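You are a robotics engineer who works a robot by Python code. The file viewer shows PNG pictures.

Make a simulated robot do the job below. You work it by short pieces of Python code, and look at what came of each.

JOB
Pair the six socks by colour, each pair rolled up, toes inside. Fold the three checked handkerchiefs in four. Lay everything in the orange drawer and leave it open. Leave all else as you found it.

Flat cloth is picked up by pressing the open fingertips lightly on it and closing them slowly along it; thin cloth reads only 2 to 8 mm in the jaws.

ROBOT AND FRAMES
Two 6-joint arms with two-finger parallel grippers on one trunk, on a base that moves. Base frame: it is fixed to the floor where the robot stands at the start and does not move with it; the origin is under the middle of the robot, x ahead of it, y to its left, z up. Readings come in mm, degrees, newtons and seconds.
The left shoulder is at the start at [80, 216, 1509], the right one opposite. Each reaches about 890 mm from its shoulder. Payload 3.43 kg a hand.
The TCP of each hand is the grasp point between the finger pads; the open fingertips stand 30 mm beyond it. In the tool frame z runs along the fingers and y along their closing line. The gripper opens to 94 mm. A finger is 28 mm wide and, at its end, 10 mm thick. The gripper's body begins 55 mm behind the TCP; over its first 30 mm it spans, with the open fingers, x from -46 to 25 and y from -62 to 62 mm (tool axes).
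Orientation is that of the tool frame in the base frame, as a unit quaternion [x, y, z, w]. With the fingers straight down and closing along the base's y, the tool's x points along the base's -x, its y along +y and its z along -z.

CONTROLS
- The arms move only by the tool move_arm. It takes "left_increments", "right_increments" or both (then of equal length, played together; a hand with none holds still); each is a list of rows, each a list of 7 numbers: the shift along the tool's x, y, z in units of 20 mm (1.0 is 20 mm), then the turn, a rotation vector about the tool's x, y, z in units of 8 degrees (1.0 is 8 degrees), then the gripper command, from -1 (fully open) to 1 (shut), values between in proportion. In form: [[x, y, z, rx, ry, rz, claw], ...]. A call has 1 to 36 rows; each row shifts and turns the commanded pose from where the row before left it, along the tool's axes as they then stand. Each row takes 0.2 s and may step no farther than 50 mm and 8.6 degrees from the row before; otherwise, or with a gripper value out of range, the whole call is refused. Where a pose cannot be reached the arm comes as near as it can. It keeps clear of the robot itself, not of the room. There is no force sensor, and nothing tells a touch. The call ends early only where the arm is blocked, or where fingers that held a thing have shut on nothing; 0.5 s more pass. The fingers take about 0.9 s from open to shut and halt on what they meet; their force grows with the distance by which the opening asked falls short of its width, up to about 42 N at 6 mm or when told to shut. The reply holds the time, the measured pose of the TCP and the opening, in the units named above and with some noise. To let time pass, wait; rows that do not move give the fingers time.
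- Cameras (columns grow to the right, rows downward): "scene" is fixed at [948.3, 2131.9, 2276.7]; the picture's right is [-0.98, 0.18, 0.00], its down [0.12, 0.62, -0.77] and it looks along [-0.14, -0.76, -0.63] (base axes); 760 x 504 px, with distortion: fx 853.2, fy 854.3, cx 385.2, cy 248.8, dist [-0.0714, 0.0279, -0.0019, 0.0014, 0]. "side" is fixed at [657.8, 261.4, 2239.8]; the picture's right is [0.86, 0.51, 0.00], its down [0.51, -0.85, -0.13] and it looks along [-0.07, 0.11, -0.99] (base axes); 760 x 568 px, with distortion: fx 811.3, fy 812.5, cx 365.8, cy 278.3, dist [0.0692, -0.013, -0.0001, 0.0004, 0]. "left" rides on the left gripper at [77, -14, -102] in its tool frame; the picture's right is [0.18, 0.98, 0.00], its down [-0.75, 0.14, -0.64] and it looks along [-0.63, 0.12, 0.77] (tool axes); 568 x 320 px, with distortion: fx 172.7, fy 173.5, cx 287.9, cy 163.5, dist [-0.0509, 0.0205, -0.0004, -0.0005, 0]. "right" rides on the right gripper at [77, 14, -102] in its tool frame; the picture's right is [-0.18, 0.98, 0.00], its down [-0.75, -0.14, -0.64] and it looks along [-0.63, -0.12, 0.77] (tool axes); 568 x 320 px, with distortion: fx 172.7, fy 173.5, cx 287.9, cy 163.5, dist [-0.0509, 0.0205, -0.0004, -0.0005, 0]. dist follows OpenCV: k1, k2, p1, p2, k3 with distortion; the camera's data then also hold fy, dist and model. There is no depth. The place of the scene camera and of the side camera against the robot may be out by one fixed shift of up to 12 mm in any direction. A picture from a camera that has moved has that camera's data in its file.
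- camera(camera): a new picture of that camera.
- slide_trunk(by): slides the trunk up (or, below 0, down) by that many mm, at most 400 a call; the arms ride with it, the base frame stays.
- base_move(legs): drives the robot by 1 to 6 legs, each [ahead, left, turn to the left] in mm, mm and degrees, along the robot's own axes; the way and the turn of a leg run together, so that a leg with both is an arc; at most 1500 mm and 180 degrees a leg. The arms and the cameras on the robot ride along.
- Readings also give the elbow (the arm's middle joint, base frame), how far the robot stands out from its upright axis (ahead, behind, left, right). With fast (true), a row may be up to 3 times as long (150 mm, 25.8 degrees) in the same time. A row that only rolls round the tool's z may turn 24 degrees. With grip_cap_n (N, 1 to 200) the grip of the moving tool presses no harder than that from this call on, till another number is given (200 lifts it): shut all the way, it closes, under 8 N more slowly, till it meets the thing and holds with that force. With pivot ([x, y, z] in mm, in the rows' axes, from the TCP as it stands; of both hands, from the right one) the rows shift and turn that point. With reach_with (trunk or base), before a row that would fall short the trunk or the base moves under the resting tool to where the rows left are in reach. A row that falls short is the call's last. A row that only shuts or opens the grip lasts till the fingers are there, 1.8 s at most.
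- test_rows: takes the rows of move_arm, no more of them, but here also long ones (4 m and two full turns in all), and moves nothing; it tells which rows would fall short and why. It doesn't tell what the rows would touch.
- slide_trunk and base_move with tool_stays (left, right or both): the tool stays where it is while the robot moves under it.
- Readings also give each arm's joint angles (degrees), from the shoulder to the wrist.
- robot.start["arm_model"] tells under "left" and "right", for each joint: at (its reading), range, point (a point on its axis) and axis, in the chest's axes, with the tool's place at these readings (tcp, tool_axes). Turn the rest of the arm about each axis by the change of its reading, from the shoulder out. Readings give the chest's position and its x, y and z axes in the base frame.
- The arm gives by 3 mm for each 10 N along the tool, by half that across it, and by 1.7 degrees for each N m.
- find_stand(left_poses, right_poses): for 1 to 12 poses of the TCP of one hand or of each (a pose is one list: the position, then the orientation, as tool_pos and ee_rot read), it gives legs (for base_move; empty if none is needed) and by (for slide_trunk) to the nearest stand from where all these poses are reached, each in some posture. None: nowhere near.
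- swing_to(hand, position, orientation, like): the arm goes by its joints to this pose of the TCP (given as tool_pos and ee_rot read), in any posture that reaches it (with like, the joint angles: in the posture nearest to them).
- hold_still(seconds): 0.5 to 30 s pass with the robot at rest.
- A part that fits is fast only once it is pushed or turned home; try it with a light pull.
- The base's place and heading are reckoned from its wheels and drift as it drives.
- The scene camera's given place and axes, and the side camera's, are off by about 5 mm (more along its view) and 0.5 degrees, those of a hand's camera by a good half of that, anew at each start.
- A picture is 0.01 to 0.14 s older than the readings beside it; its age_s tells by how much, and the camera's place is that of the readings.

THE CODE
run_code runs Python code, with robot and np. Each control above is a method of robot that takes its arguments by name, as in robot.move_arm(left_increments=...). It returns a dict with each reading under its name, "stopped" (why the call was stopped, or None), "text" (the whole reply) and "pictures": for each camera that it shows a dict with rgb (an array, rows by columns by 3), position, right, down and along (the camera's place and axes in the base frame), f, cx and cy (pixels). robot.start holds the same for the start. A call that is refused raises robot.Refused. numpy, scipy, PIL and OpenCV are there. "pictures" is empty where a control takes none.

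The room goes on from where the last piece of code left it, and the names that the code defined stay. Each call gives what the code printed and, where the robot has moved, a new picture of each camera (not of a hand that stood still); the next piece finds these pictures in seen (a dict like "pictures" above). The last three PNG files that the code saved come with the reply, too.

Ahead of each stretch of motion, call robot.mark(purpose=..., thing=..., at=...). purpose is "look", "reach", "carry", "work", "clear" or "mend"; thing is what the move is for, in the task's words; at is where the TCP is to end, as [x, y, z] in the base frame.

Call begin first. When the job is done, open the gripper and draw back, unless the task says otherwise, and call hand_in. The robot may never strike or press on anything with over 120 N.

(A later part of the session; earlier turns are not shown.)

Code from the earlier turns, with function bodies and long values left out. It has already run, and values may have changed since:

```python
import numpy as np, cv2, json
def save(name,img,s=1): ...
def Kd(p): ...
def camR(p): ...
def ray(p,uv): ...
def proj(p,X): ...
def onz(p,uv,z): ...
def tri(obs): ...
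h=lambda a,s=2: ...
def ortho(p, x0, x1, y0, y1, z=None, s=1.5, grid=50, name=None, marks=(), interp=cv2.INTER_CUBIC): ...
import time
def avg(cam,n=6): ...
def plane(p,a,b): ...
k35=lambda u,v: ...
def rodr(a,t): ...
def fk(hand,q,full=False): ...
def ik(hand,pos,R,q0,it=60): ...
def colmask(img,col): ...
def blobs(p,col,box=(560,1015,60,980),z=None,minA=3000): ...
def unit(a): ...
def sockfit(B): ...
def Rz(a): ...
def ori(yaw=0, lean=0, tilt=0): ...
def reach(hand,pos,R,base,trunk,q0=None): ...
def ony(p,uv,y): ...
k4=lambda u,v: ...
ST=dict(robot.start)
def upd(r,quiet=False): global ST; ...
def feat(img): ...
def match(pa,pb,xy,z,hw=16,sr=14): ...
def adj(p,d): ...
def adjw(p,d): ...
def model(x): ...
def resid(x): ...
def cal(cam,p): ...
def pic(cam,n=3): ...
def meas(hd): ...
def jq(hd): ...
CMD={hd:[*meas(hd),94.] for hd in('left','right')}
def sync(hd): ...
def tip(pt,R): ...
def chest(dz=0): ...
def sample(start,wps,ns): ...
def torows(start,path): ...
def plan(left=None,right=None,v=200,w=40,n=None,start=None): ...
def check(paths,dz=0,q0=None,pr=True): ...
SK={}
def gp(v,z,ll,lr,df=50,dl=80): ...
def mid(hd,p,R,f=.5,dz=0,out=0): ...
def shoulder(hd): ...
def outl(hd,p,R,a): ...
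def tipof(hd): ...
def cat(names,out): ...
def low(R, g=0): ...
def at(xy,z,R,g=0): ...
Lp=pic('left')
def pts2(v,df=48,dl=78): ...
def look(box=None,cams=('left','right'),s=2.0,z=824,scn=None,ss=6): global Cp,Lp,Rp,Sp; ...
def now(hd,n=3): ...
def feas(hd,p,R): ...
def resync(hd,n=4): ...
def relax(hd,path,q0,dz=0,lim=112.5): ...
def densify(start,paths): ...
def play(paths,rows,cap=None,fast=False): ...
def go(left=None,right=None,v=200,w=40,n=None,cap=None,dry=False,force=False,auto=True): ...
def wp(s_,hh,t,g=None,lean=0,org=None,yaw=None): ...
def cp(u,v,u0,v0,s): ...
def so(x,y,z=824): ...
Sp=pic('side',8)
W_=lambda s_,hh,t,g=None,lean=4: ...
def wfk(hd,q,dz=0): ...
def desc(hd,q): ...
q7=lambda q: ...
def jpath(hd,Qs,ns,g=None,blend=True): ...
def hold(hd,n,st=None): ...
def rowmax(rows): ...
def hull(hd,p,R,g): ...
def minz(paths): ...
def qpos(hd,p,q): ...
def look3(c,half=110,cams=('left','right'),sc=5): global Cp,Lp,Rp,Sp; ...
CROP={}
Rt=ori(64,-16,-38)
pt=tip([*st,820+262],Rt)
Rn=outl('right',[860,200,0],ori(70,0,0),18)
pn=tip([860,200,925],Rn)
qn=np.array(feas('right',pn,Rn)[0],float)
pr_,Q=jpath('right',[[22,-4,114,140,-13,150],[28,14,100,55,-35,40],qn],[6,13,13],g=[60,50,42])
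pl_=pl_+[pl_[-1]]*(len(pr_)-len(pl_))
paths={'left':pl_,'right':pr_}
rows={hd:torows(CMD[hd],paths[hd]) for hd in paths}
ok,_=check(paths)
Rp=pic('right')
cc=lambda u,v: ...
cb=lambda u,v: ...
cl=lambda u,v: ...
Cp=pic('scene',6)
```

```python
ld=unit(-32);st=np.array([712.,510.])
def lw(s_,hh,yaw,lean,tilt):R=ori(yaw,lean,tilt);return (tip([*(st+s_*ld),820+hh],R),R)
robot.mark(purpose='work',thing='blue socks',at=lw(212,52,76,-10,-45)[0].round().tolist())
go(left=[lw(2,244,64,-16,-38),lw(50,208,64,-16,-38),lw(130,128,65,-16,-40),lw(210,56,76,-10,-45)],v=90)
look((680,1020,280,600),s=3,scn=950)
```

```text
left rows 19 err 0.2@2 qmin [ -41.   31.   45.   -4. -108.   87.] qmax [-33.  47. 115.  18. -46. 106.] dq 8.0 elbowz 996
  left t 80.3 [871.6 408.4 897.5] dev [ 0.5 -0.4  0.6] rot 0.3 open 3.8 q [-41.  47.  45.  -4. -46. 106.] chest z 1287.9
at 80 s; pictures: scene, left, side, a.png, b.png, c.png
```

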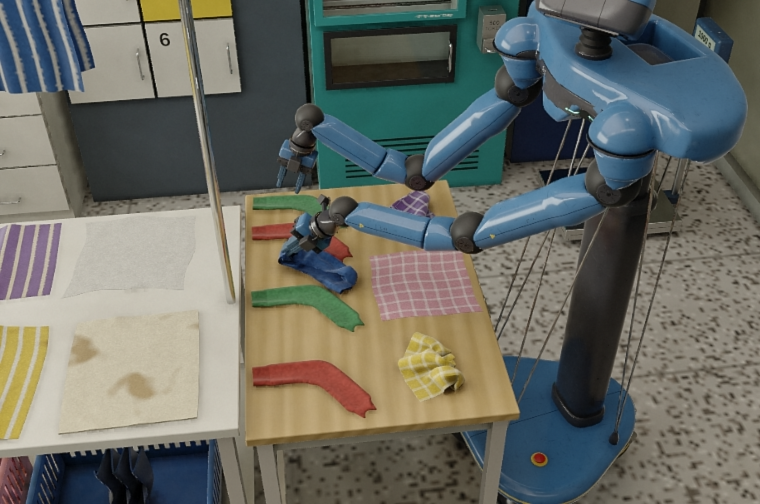

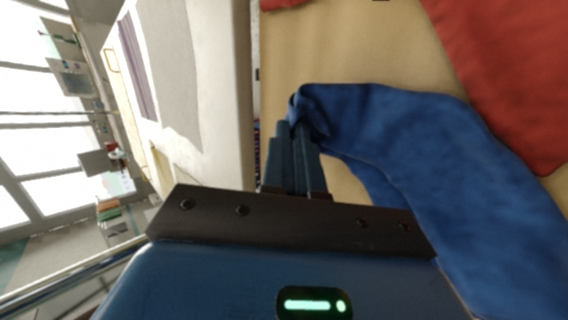

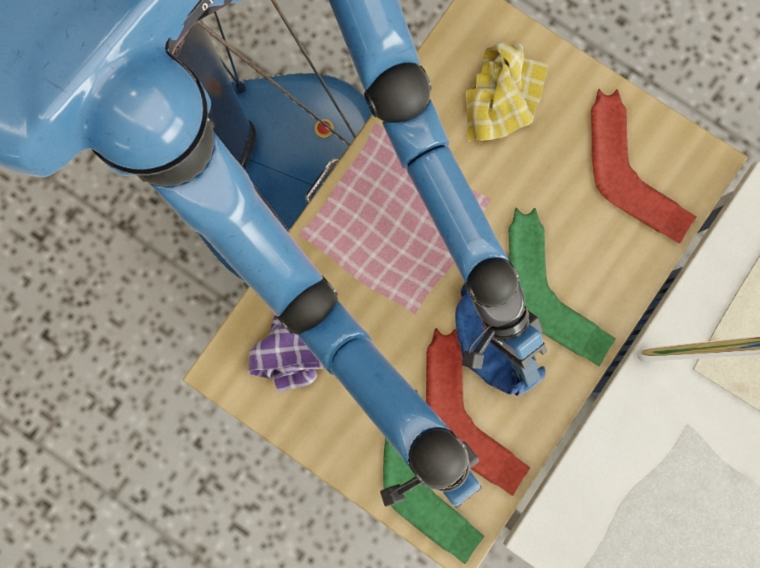

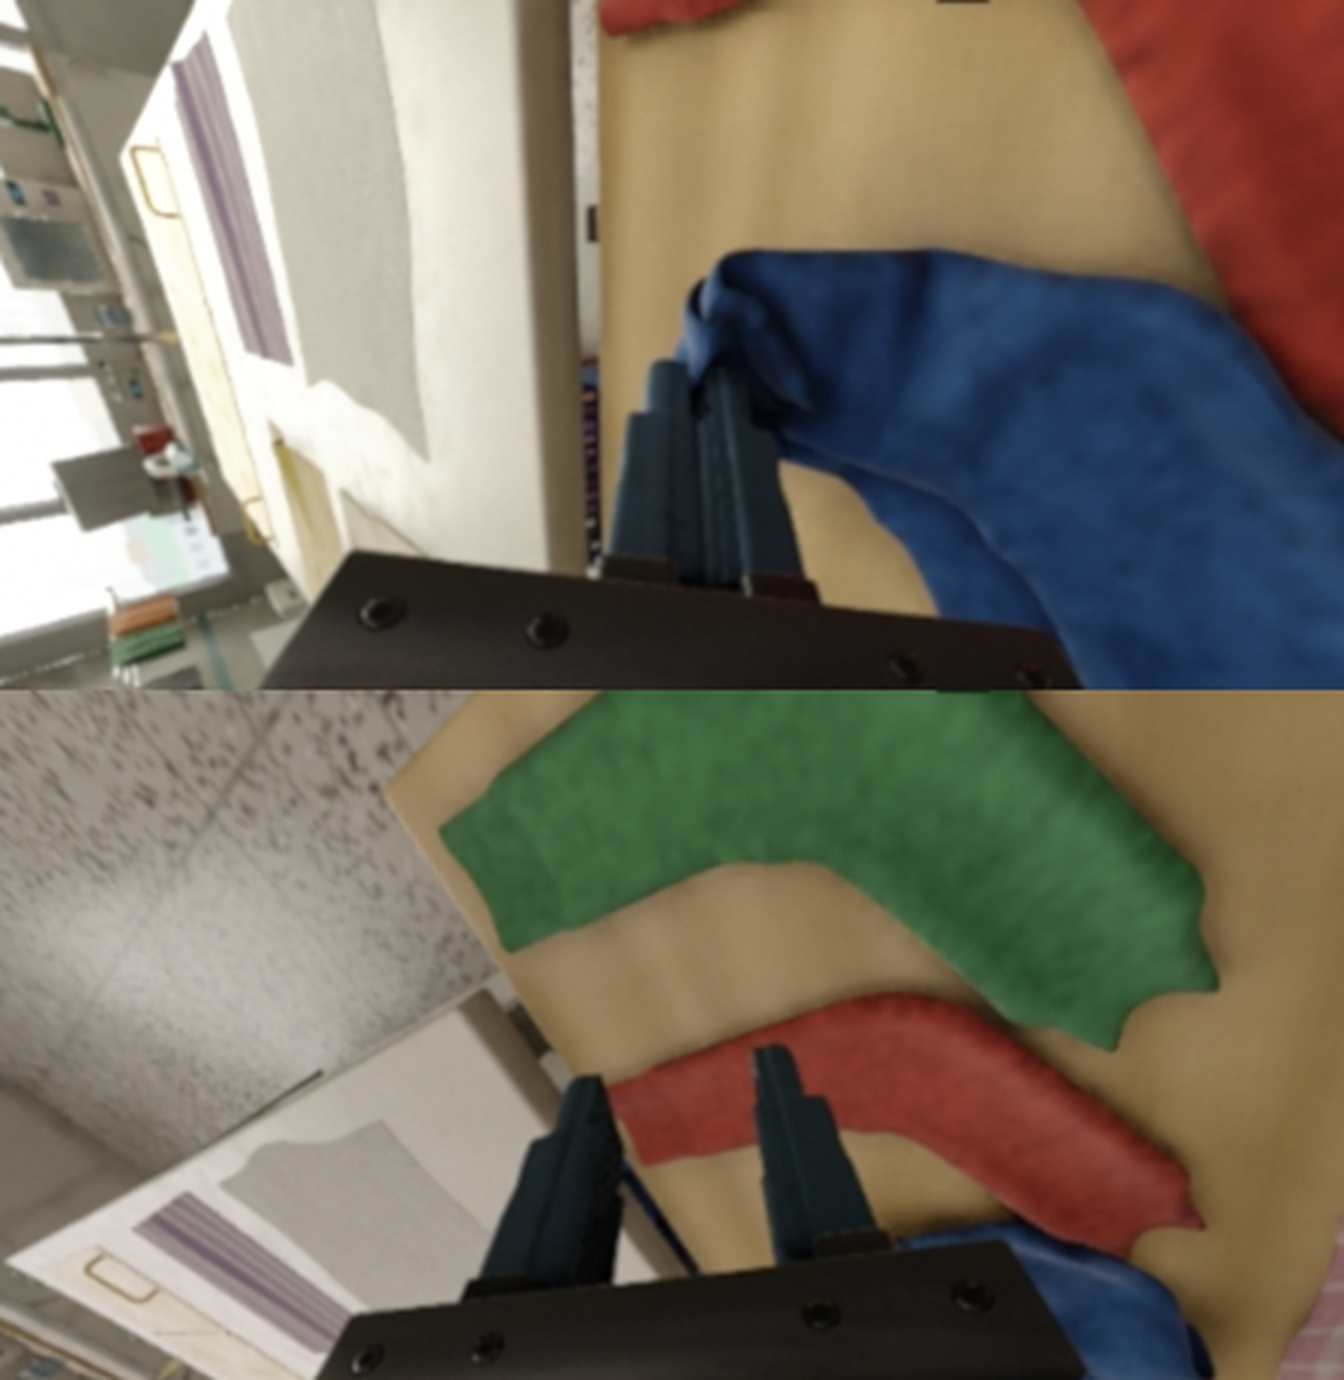

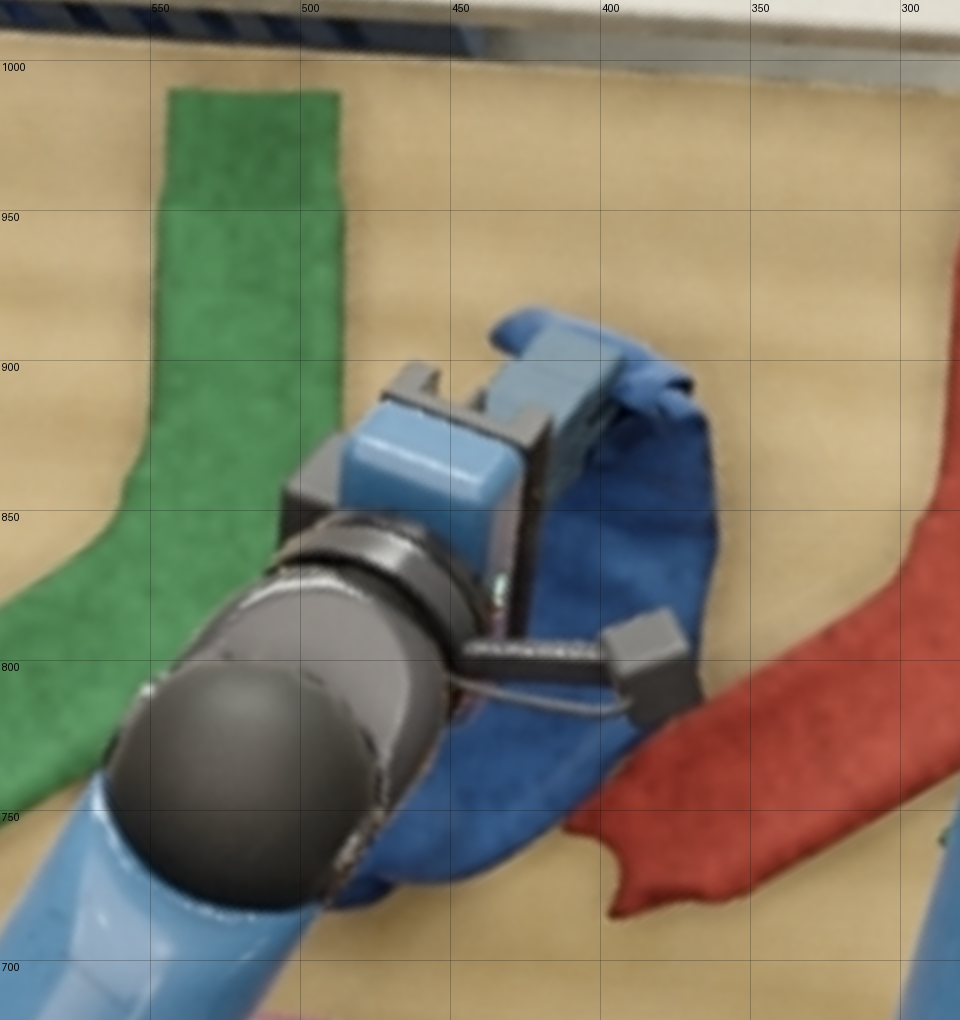

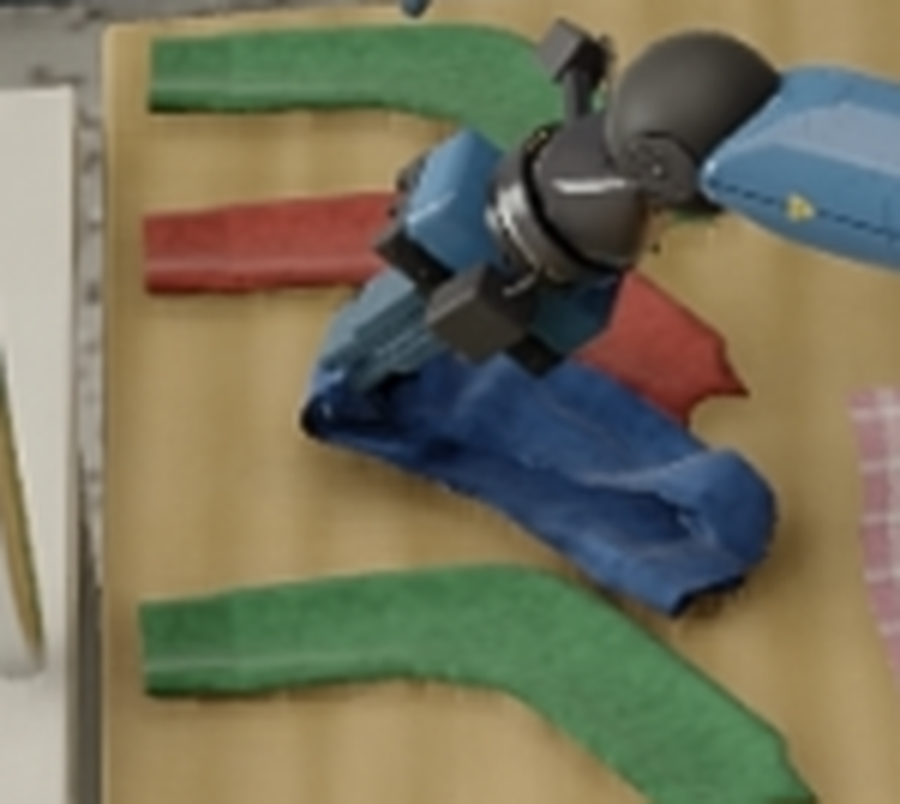

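```python
def tw(xy,hh,yaw,tilt,lean=0,g=None):R=ori(yaw,lean,tilt);return (tip([xy[0],xy[1],820+hh],R),R,g)
robot.mark(purpose='work',thing='blue socks',at=tw((846,400),22,86,-50,-4)[0].round().tolist())
go(left=[tw((884,399),36,82,-48,-6),tw((846,400),23,86,-50,-4)],v=60)
look((680,1020,280,600),cams=('left',),s=3,scn=950)
```

```text
left rows 6 err 0.3@5 qmin [-49.  40.  41. -32. -48. 115.] qmax [-43.  47.  50. -13. -43. 137.] dq 11.0 elbowz 1033
  left t 82.0 [823.3 403.2 862.8] dev [ 0.  -0.5  0.6] rot 0.2 open 3.8 q [-50.  40.  50. -32. -48. 137.] chest z 1287.9
at 83 s; pictures: scene, left, side, a.png, b.png, c.png
```

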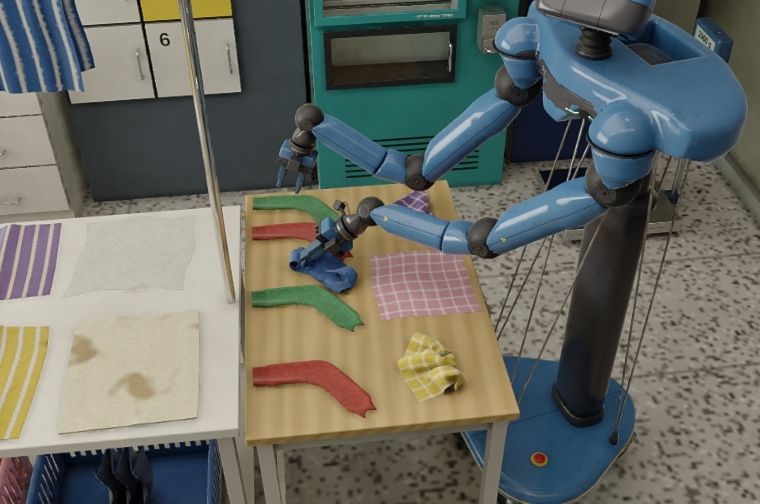

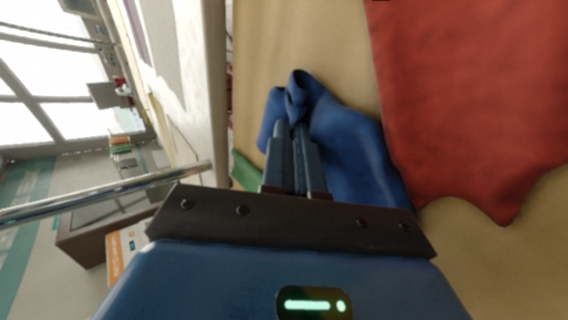

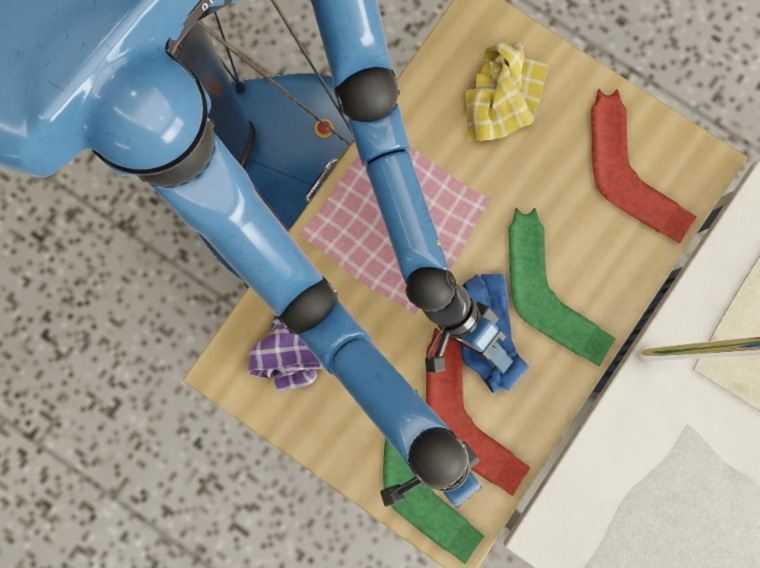

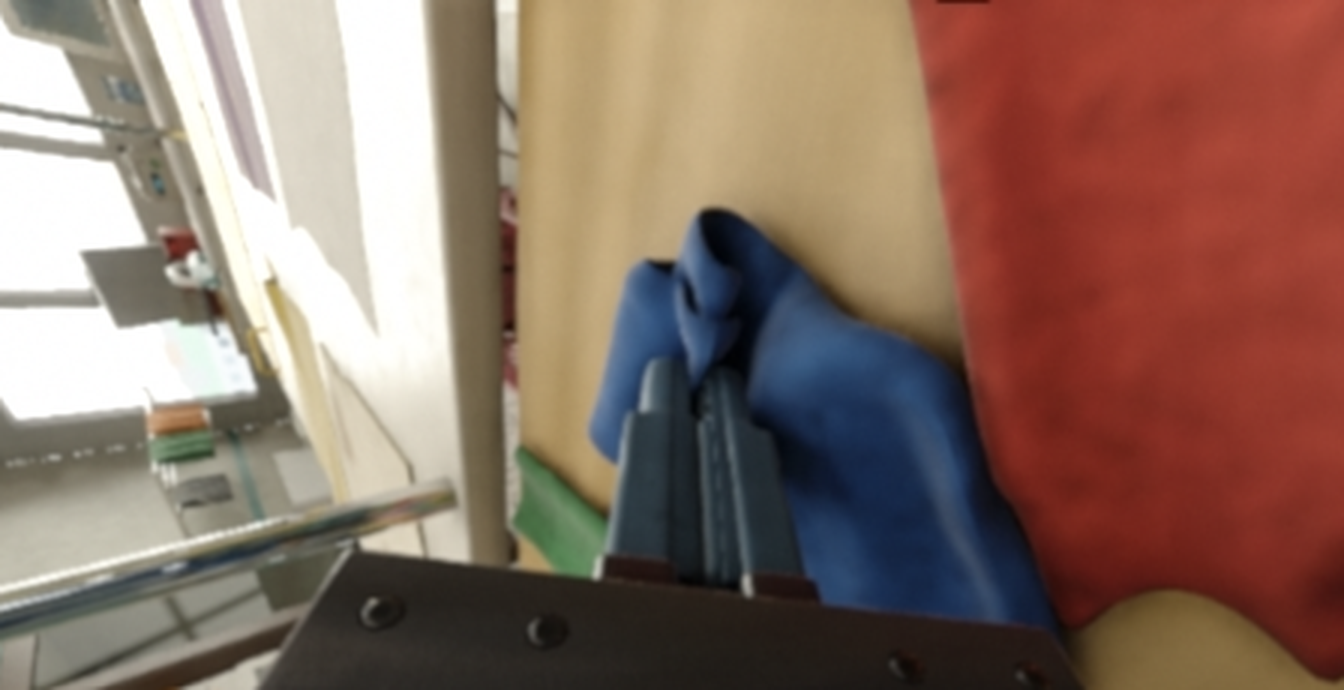

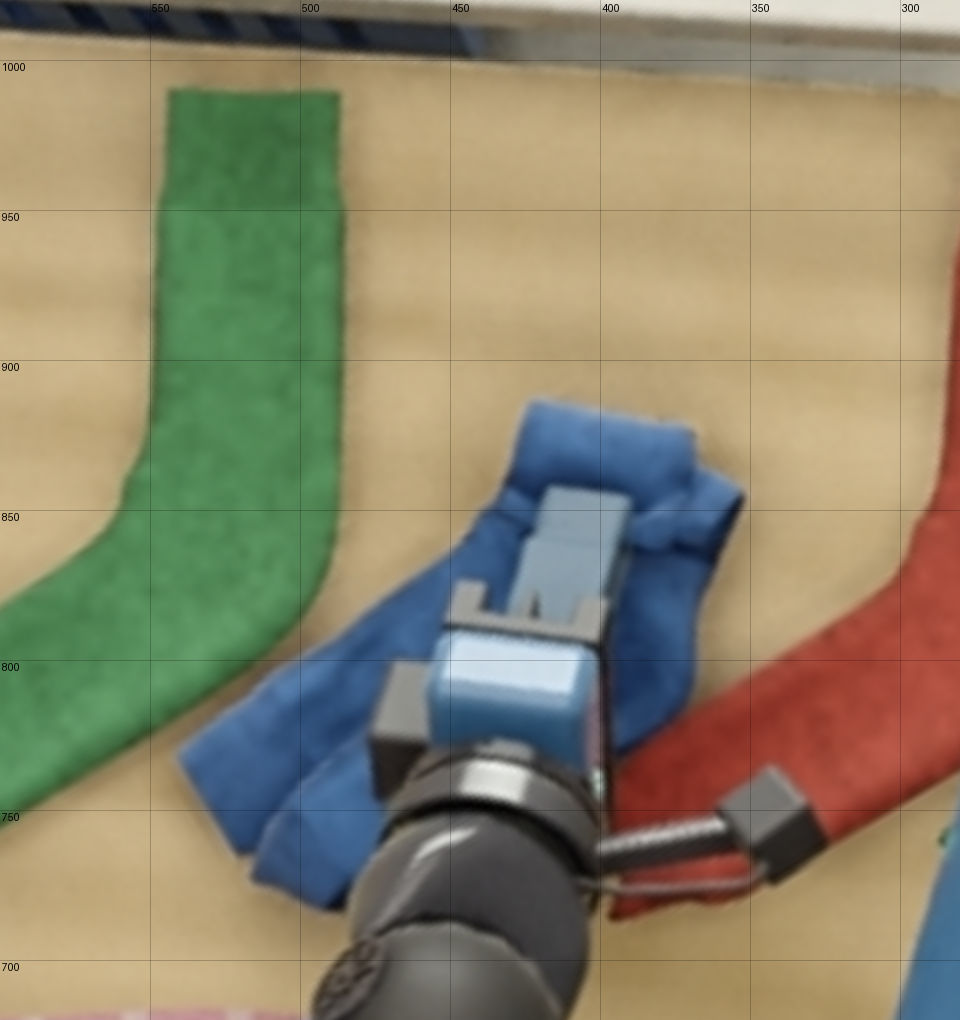

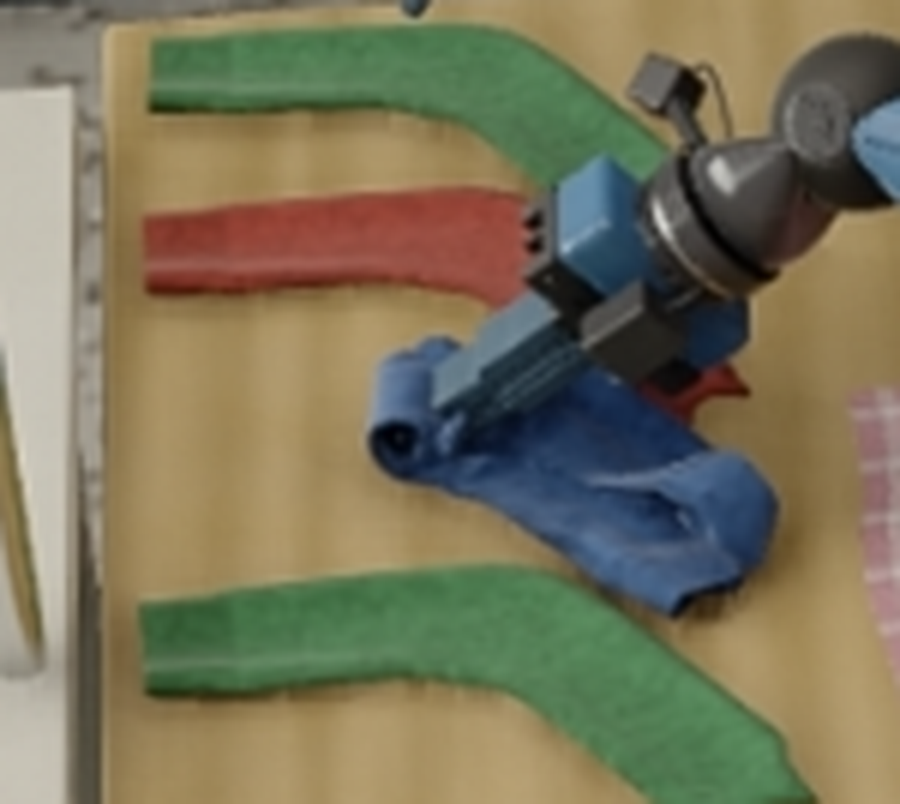

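```python
robot.mark(purpose='clear',thing='blue socks',at=tw((770,470),95,60,-25)[0].round().tolist())
go(left=[tw((839,401),21,86,-50,-4,0),tw((839,401),25,86,-50,-4,12),tw((818,404),46,86,-48,-4,14),tw((770,500),85,55,-20,4,26)],n=[2,2,3,5])
look((680,1020,280,600),cams=('left',),s=3,scn=900)
```

```text
left rows 12 err 0.3@4 qmin [-51.  32.  51. -32. -97.  85.] qmax [-39.  39.  84.  -2. -49. 137.] dq 12.0 elbowz 1002
  left t 86.4 [760.3 504.6 933.2] dev [-0.1  0.4  0.1] rot 0.4 open 27.0 q [-39.  35.  82.  -2. -97.  85.] chest z 1287.9
at 86 s; pictures: scene, left, side, a.png, b.png, c.png
```

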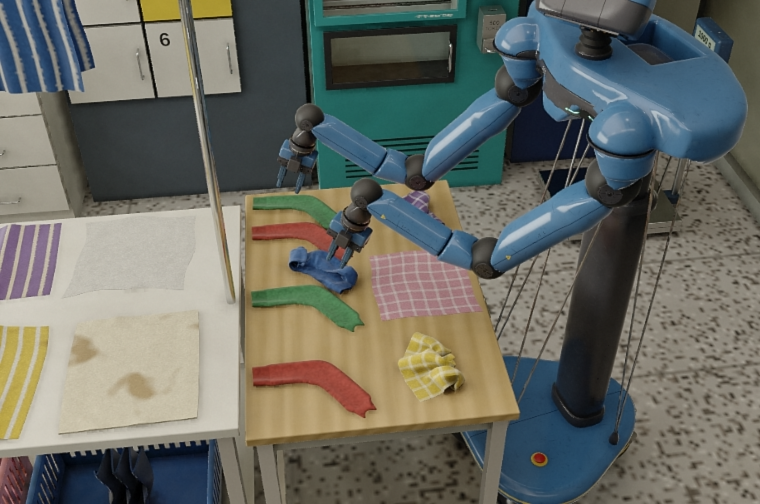

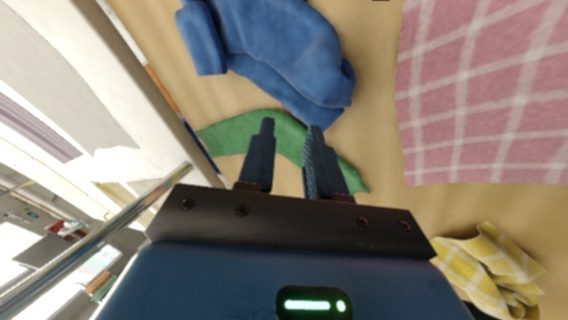

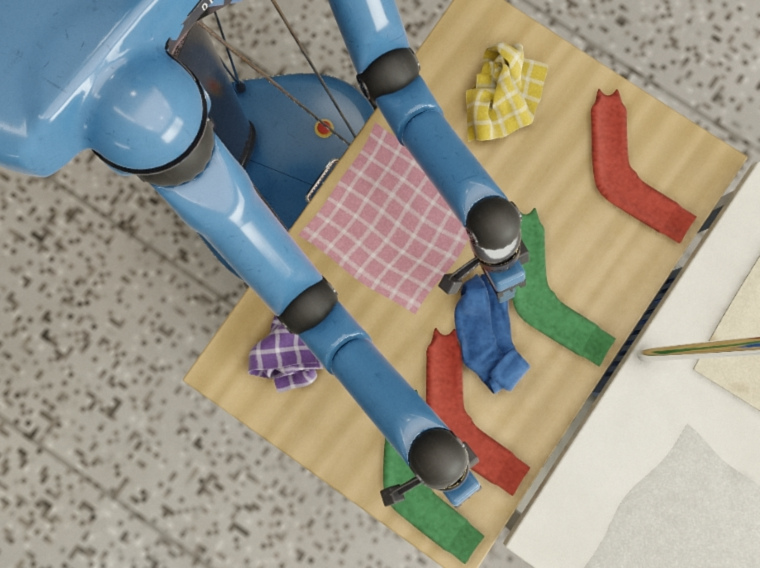

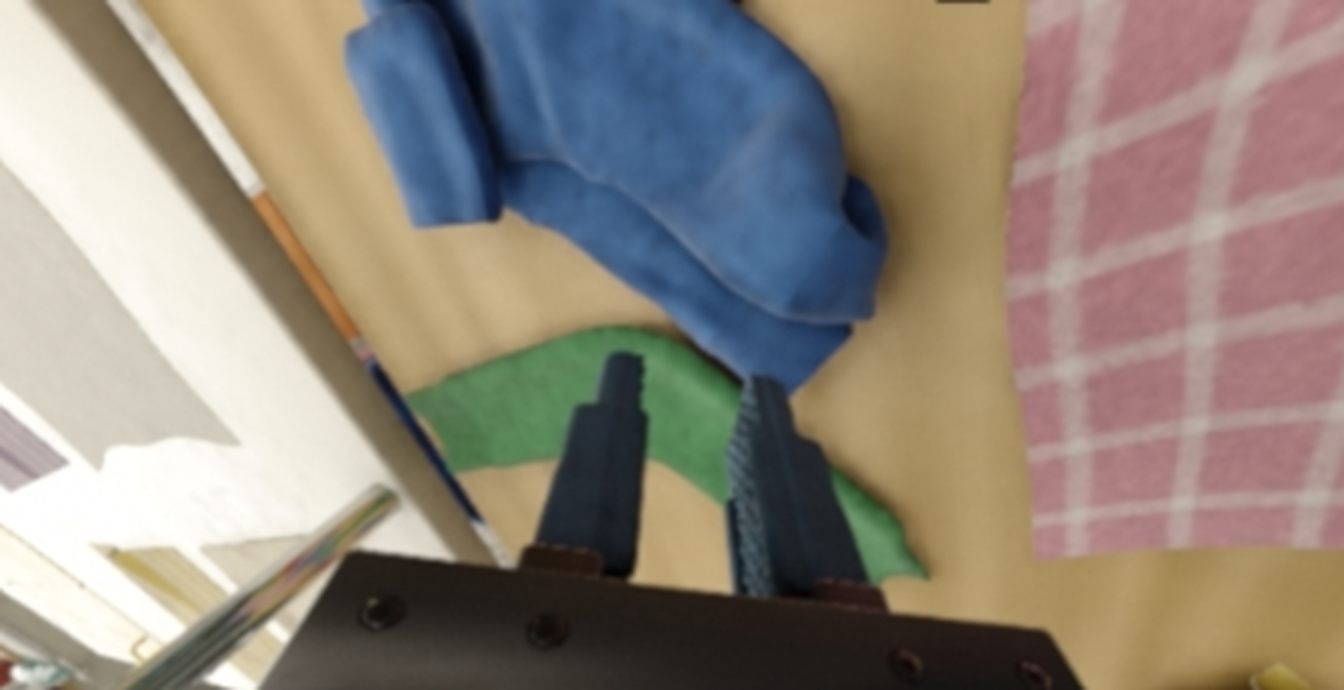

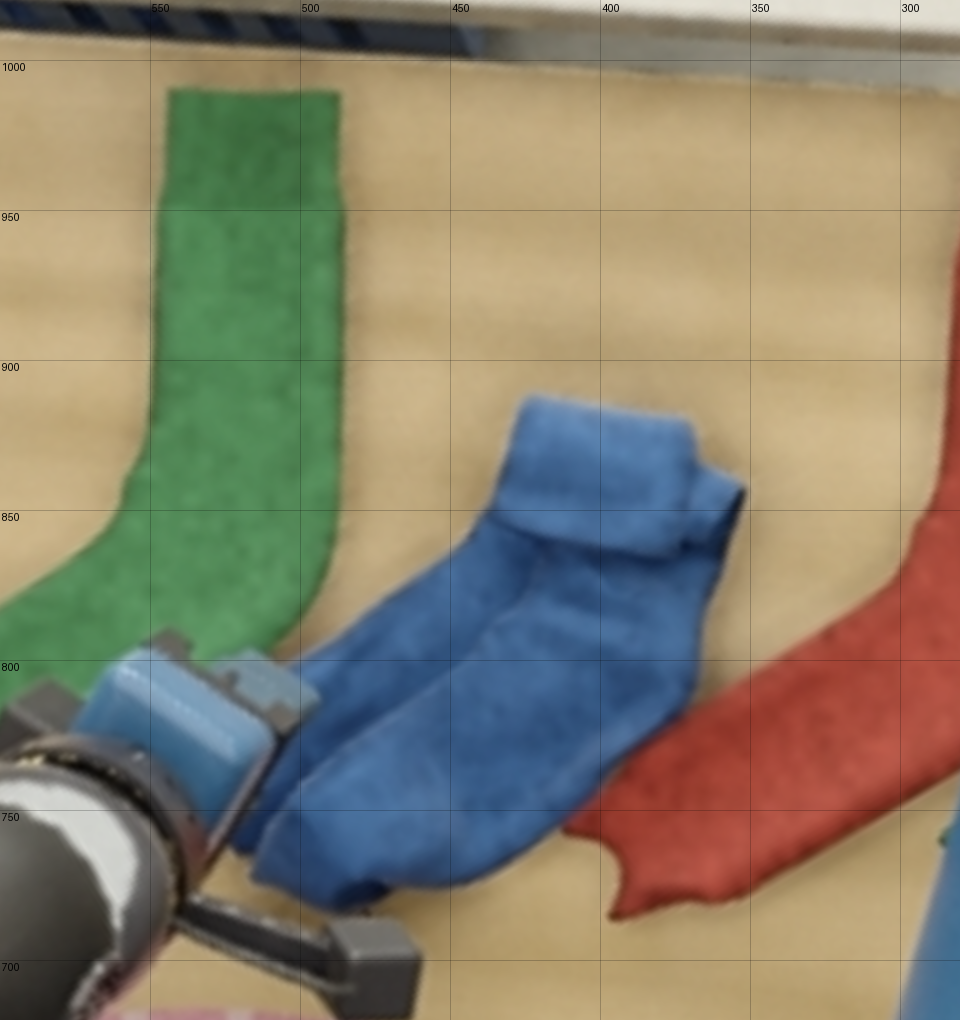

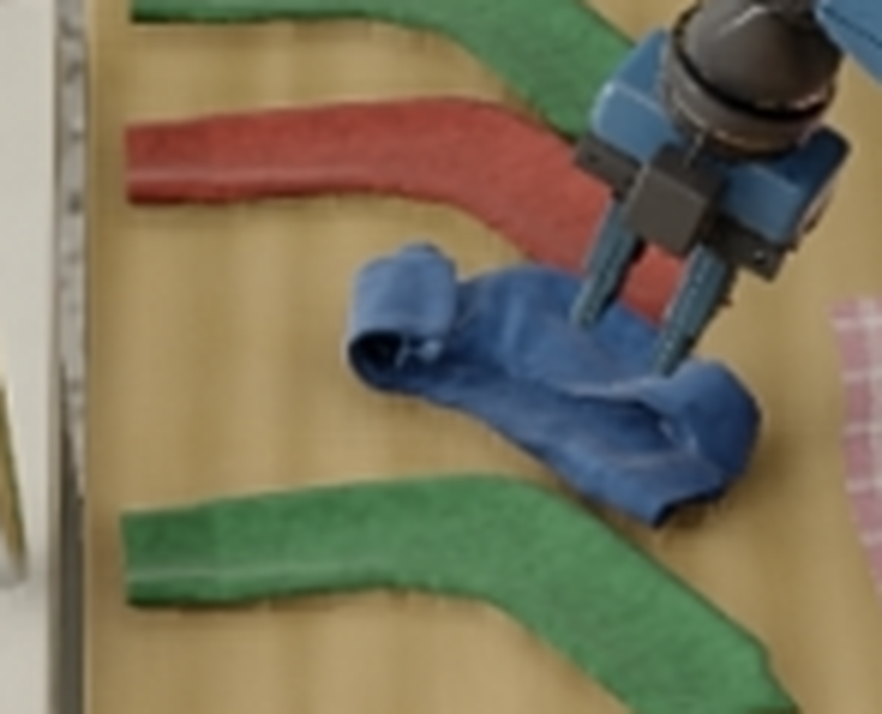

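```python
Lp=pic('left',6);Cp=pic('scene',6);Sp=pic('side',6)
ortho(Lp,690,900,340,560,z=835,s=5,grid=10,name='a.png');ortho(Sp,690,900,340,560,z=835,s=5,grid=10,name='b.png')
save('c.png',Cp['rgb'][240:300,282:366],14)
```

```text
at 86 s; pictures: a.png, b.png, c.png
```

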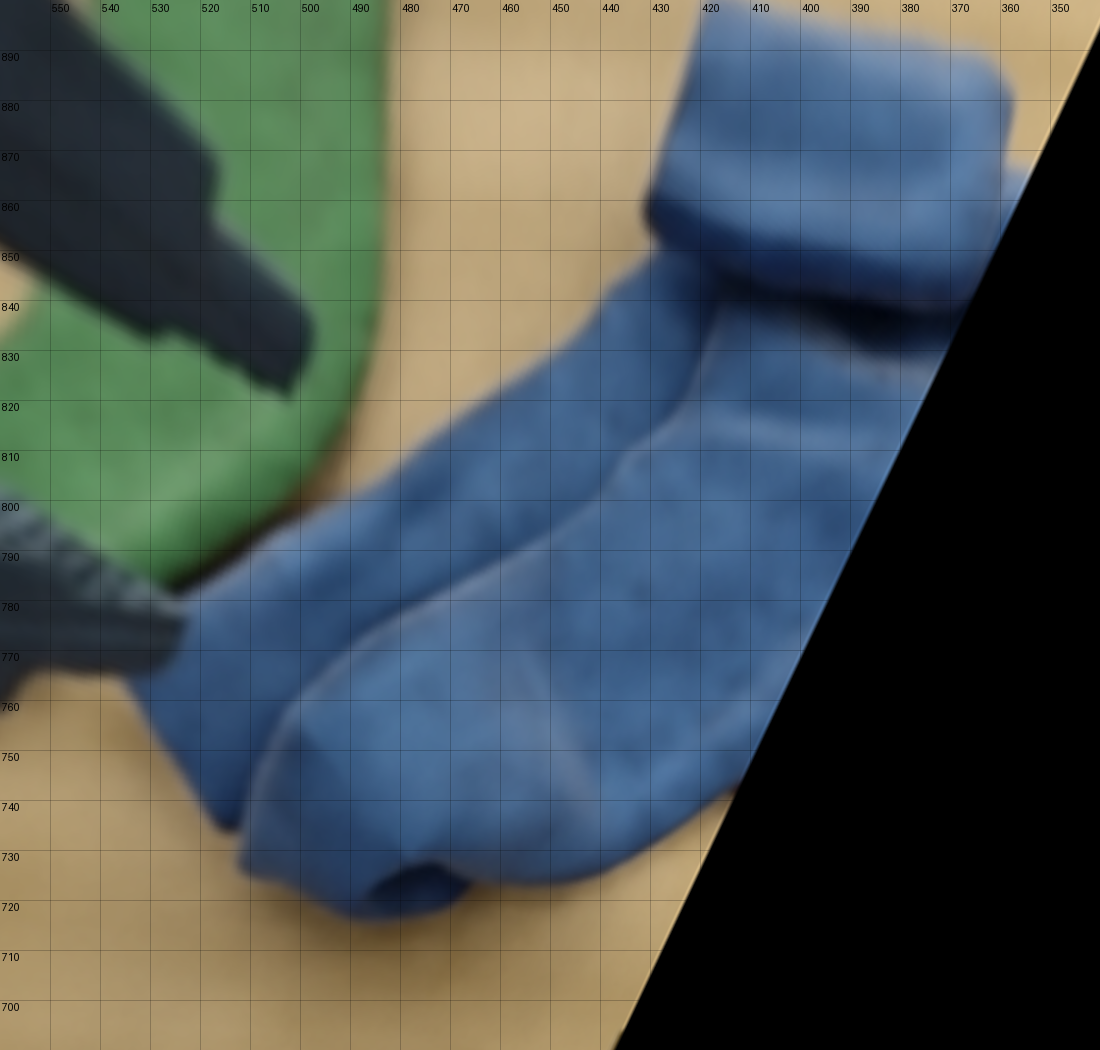

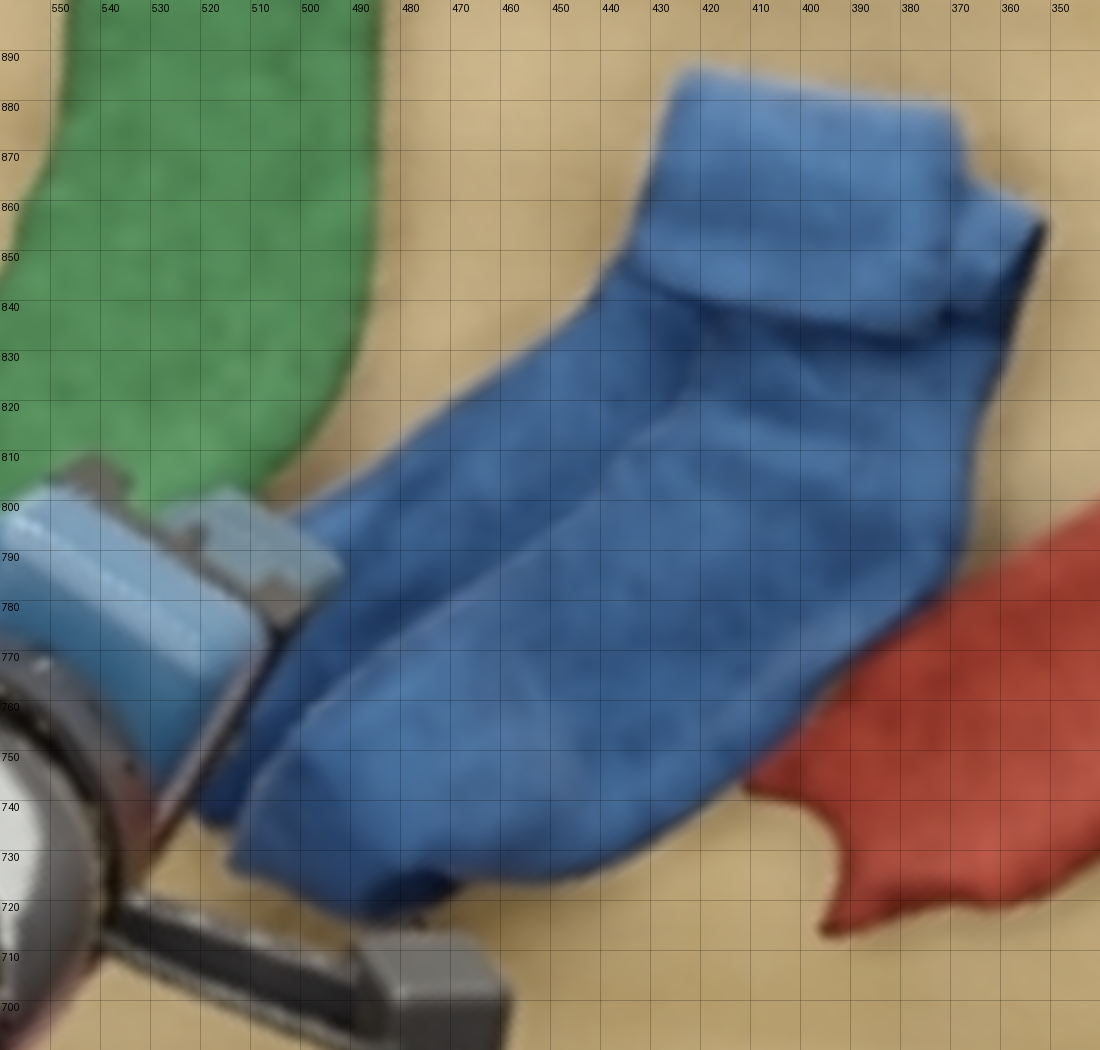

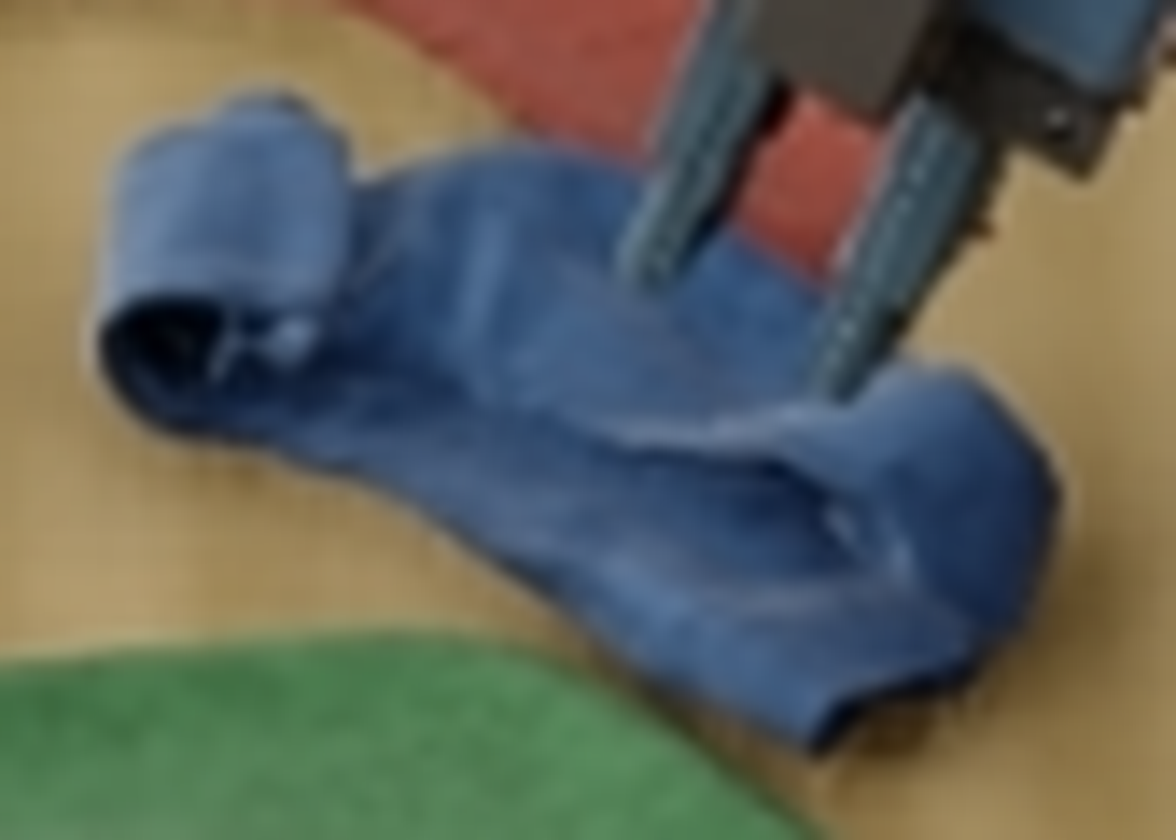

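```python
resync('left')
robot.mark(purpose='mend',thing='blue socks',at=tw((736,492),12,55,0)[0].round().tolist())
go(left=[tw((738,493),48,55,-3,0,34),tw((736,492),12,55,0,0,34),tw((736,492),12,55,0,0,0),tw((736,492),12,55,0,0,0)],n=[3,3,1,1])
if ST['left_opening']>1:
    go(left=[tw((741,497),38,48,0),tw((764,514),34,32,3),tw((764,516),14,30,5)],v=80)
look((680,1020,280,600),cams=('left',),s=3,scn=900)
```

```text
left rows 8 err 0.2@6 qmin [ -41.   38.   56.   -1. -104.   85.] qmax [ -39.   44.   77.    0. -100.   86.] dq 7.0 elbowz 1025
  left t 93.2 [736.6 492.4 861.5] dev [ 0.6  0.4 -0.5] rot 0.3 open 4.0 q [-40.  43.  56.   0. -99.  86.] chest z 1287.9
left rows 7 err 0.2@0 qmin [ -40.   44.   41.   -3. -103.   59.] qmax [-38.  52.  59.   0. -97.  83.] dq 6.0 elbowz 1052
  left t 95.0 [765.2 515.  863.7] dev [-0.1  1.3 -0.2] rot 0.4 open 3.9 q [-38.  51.  42.  -3. -97.  59.] chest z 1287.9
at 96 s; pictures: scene, left, side, a.png, b.png, c.png
```

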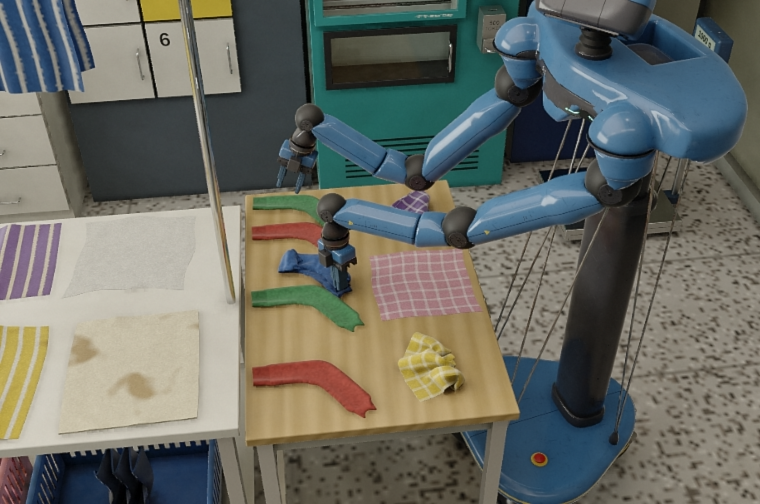

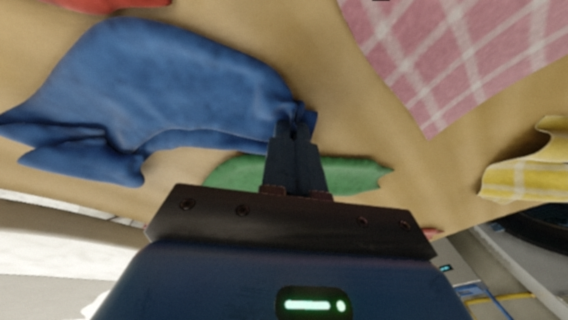

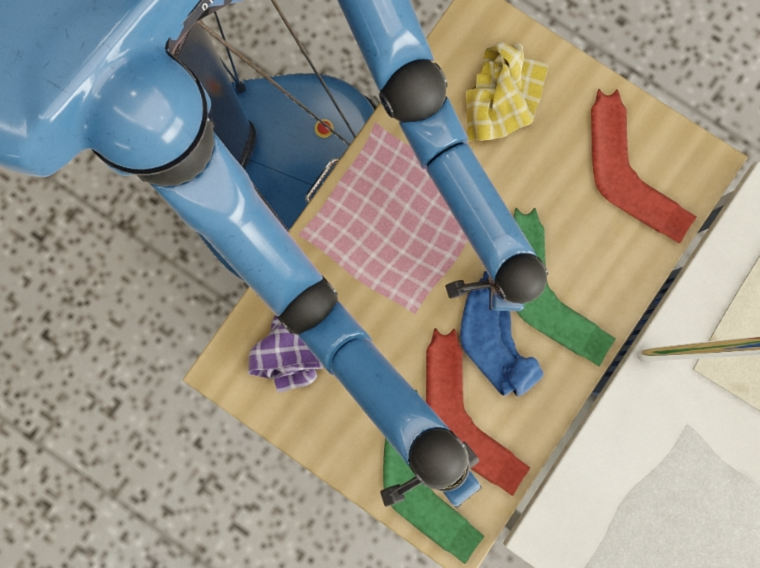

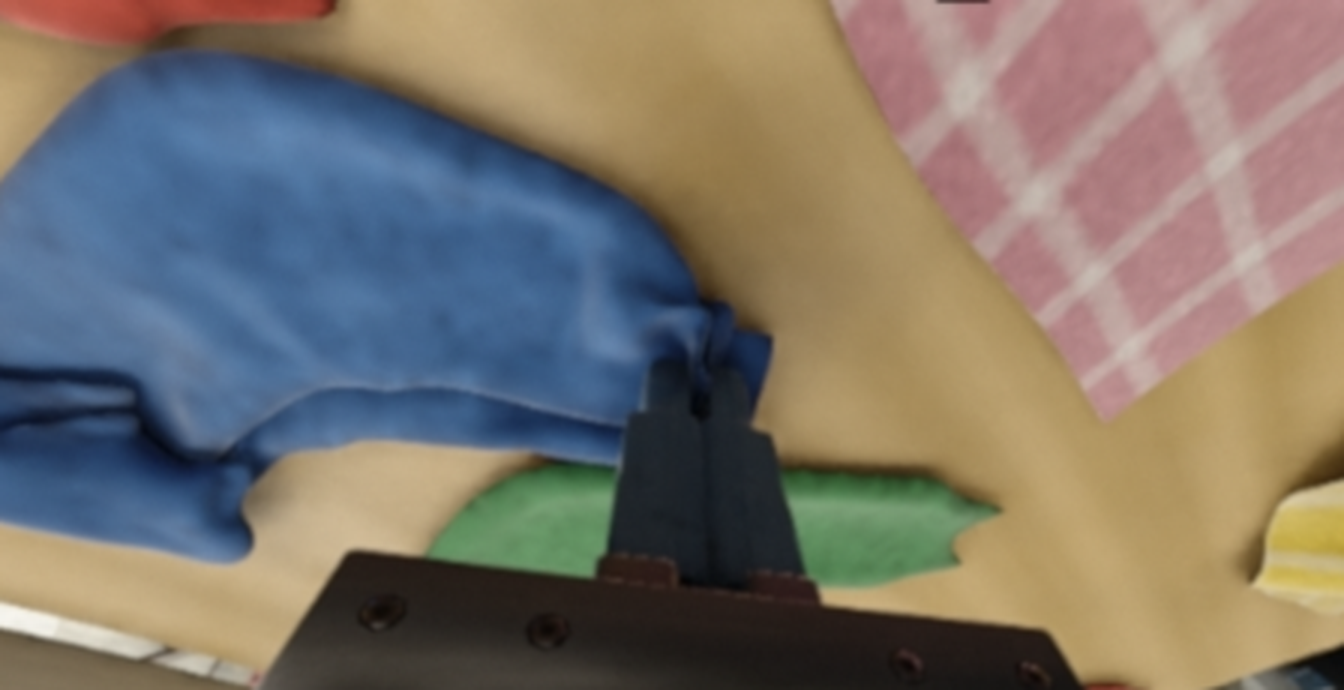

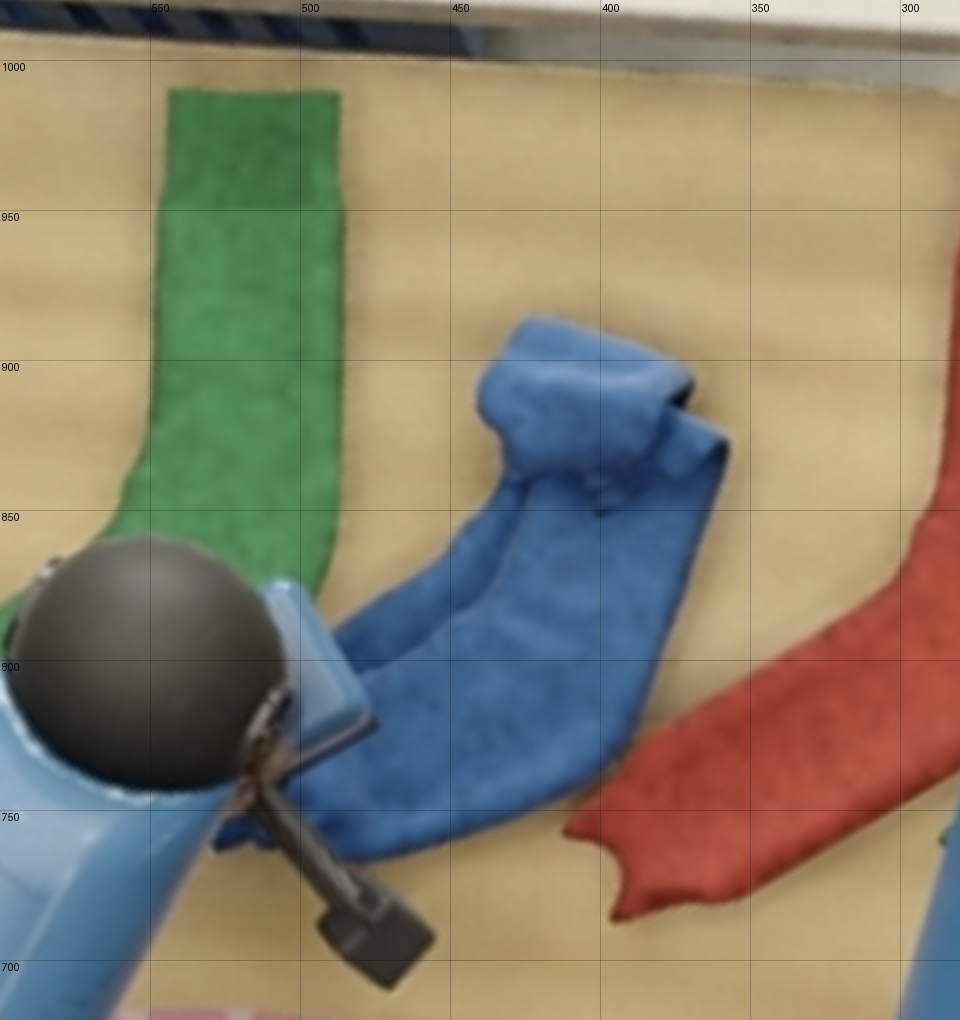

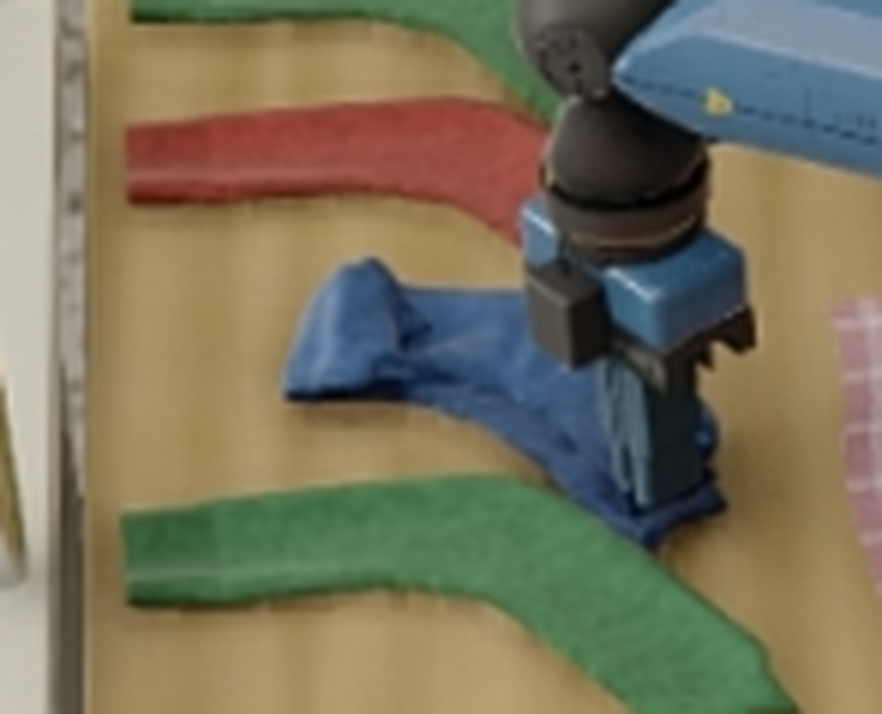

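```python
resync('right')
robot.mark(purpose='reach',thing='blue socks',at=tw((888,398),75,72,0)[0].round().tolist())
plr=at(pts2(SK['R1'],42)[0],885,ori(0,12));
go(left=[tw((763,515),10,30,5,0,0),tw((760,520),11,30,5,0,32),tw((758,530),60,28,0,5,36),tw((755,800),80,0,0,12,40)],
   right=[(None,None),(None,None),(None,None),tw((886,396),66,72,-4,0,44)],n=[1,3,2,8])
resync('right')
Rp=pic('right',6);Cp=pic('scene',6);Sp=pic('side',6)
save('a.png',Rp['rgb'][20:200,150:430],5);ortho(Sp,700,940,320,570,z=832,s=4.5,grid=10,name='b.png')
save('c.png',Cp['rgb'][235:305,266:366],12)
```

```text
left extra lean max 1.5 end 0.0
left rows 14 err 0.2@13 qmin [ -38.   26.   40.   -5. -112.    0.] qmax [ -9.  52.  98.   0. -96.  59.] dq 13.0 elbowz 980
right rows 14 err 0.3@13 qmin [   7.   34.   71.   -2. -108.  -87.] qmax [  27.   41.   89.   -0. -105.  -70.] dq 4.0 elbowz 1008
  left t 99.0 [748.4 801.  928.3] dev [-0.4  1.  -1. ] rot 0.2 open 39.4 q [  -9.   26.   98.   -0. -112.    0.] chest z 1287.9
  right t 99.0 [883.8 396.1 916.4] dev [-0.2 -0.5  0.5] rot 0.4 open 44.1 q [   7.   41.   70.   -2. -108.  -70.] chest z 1287.9
at 99 s; pictures: scene, right, left, side, a.png, b.png, c.png
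```

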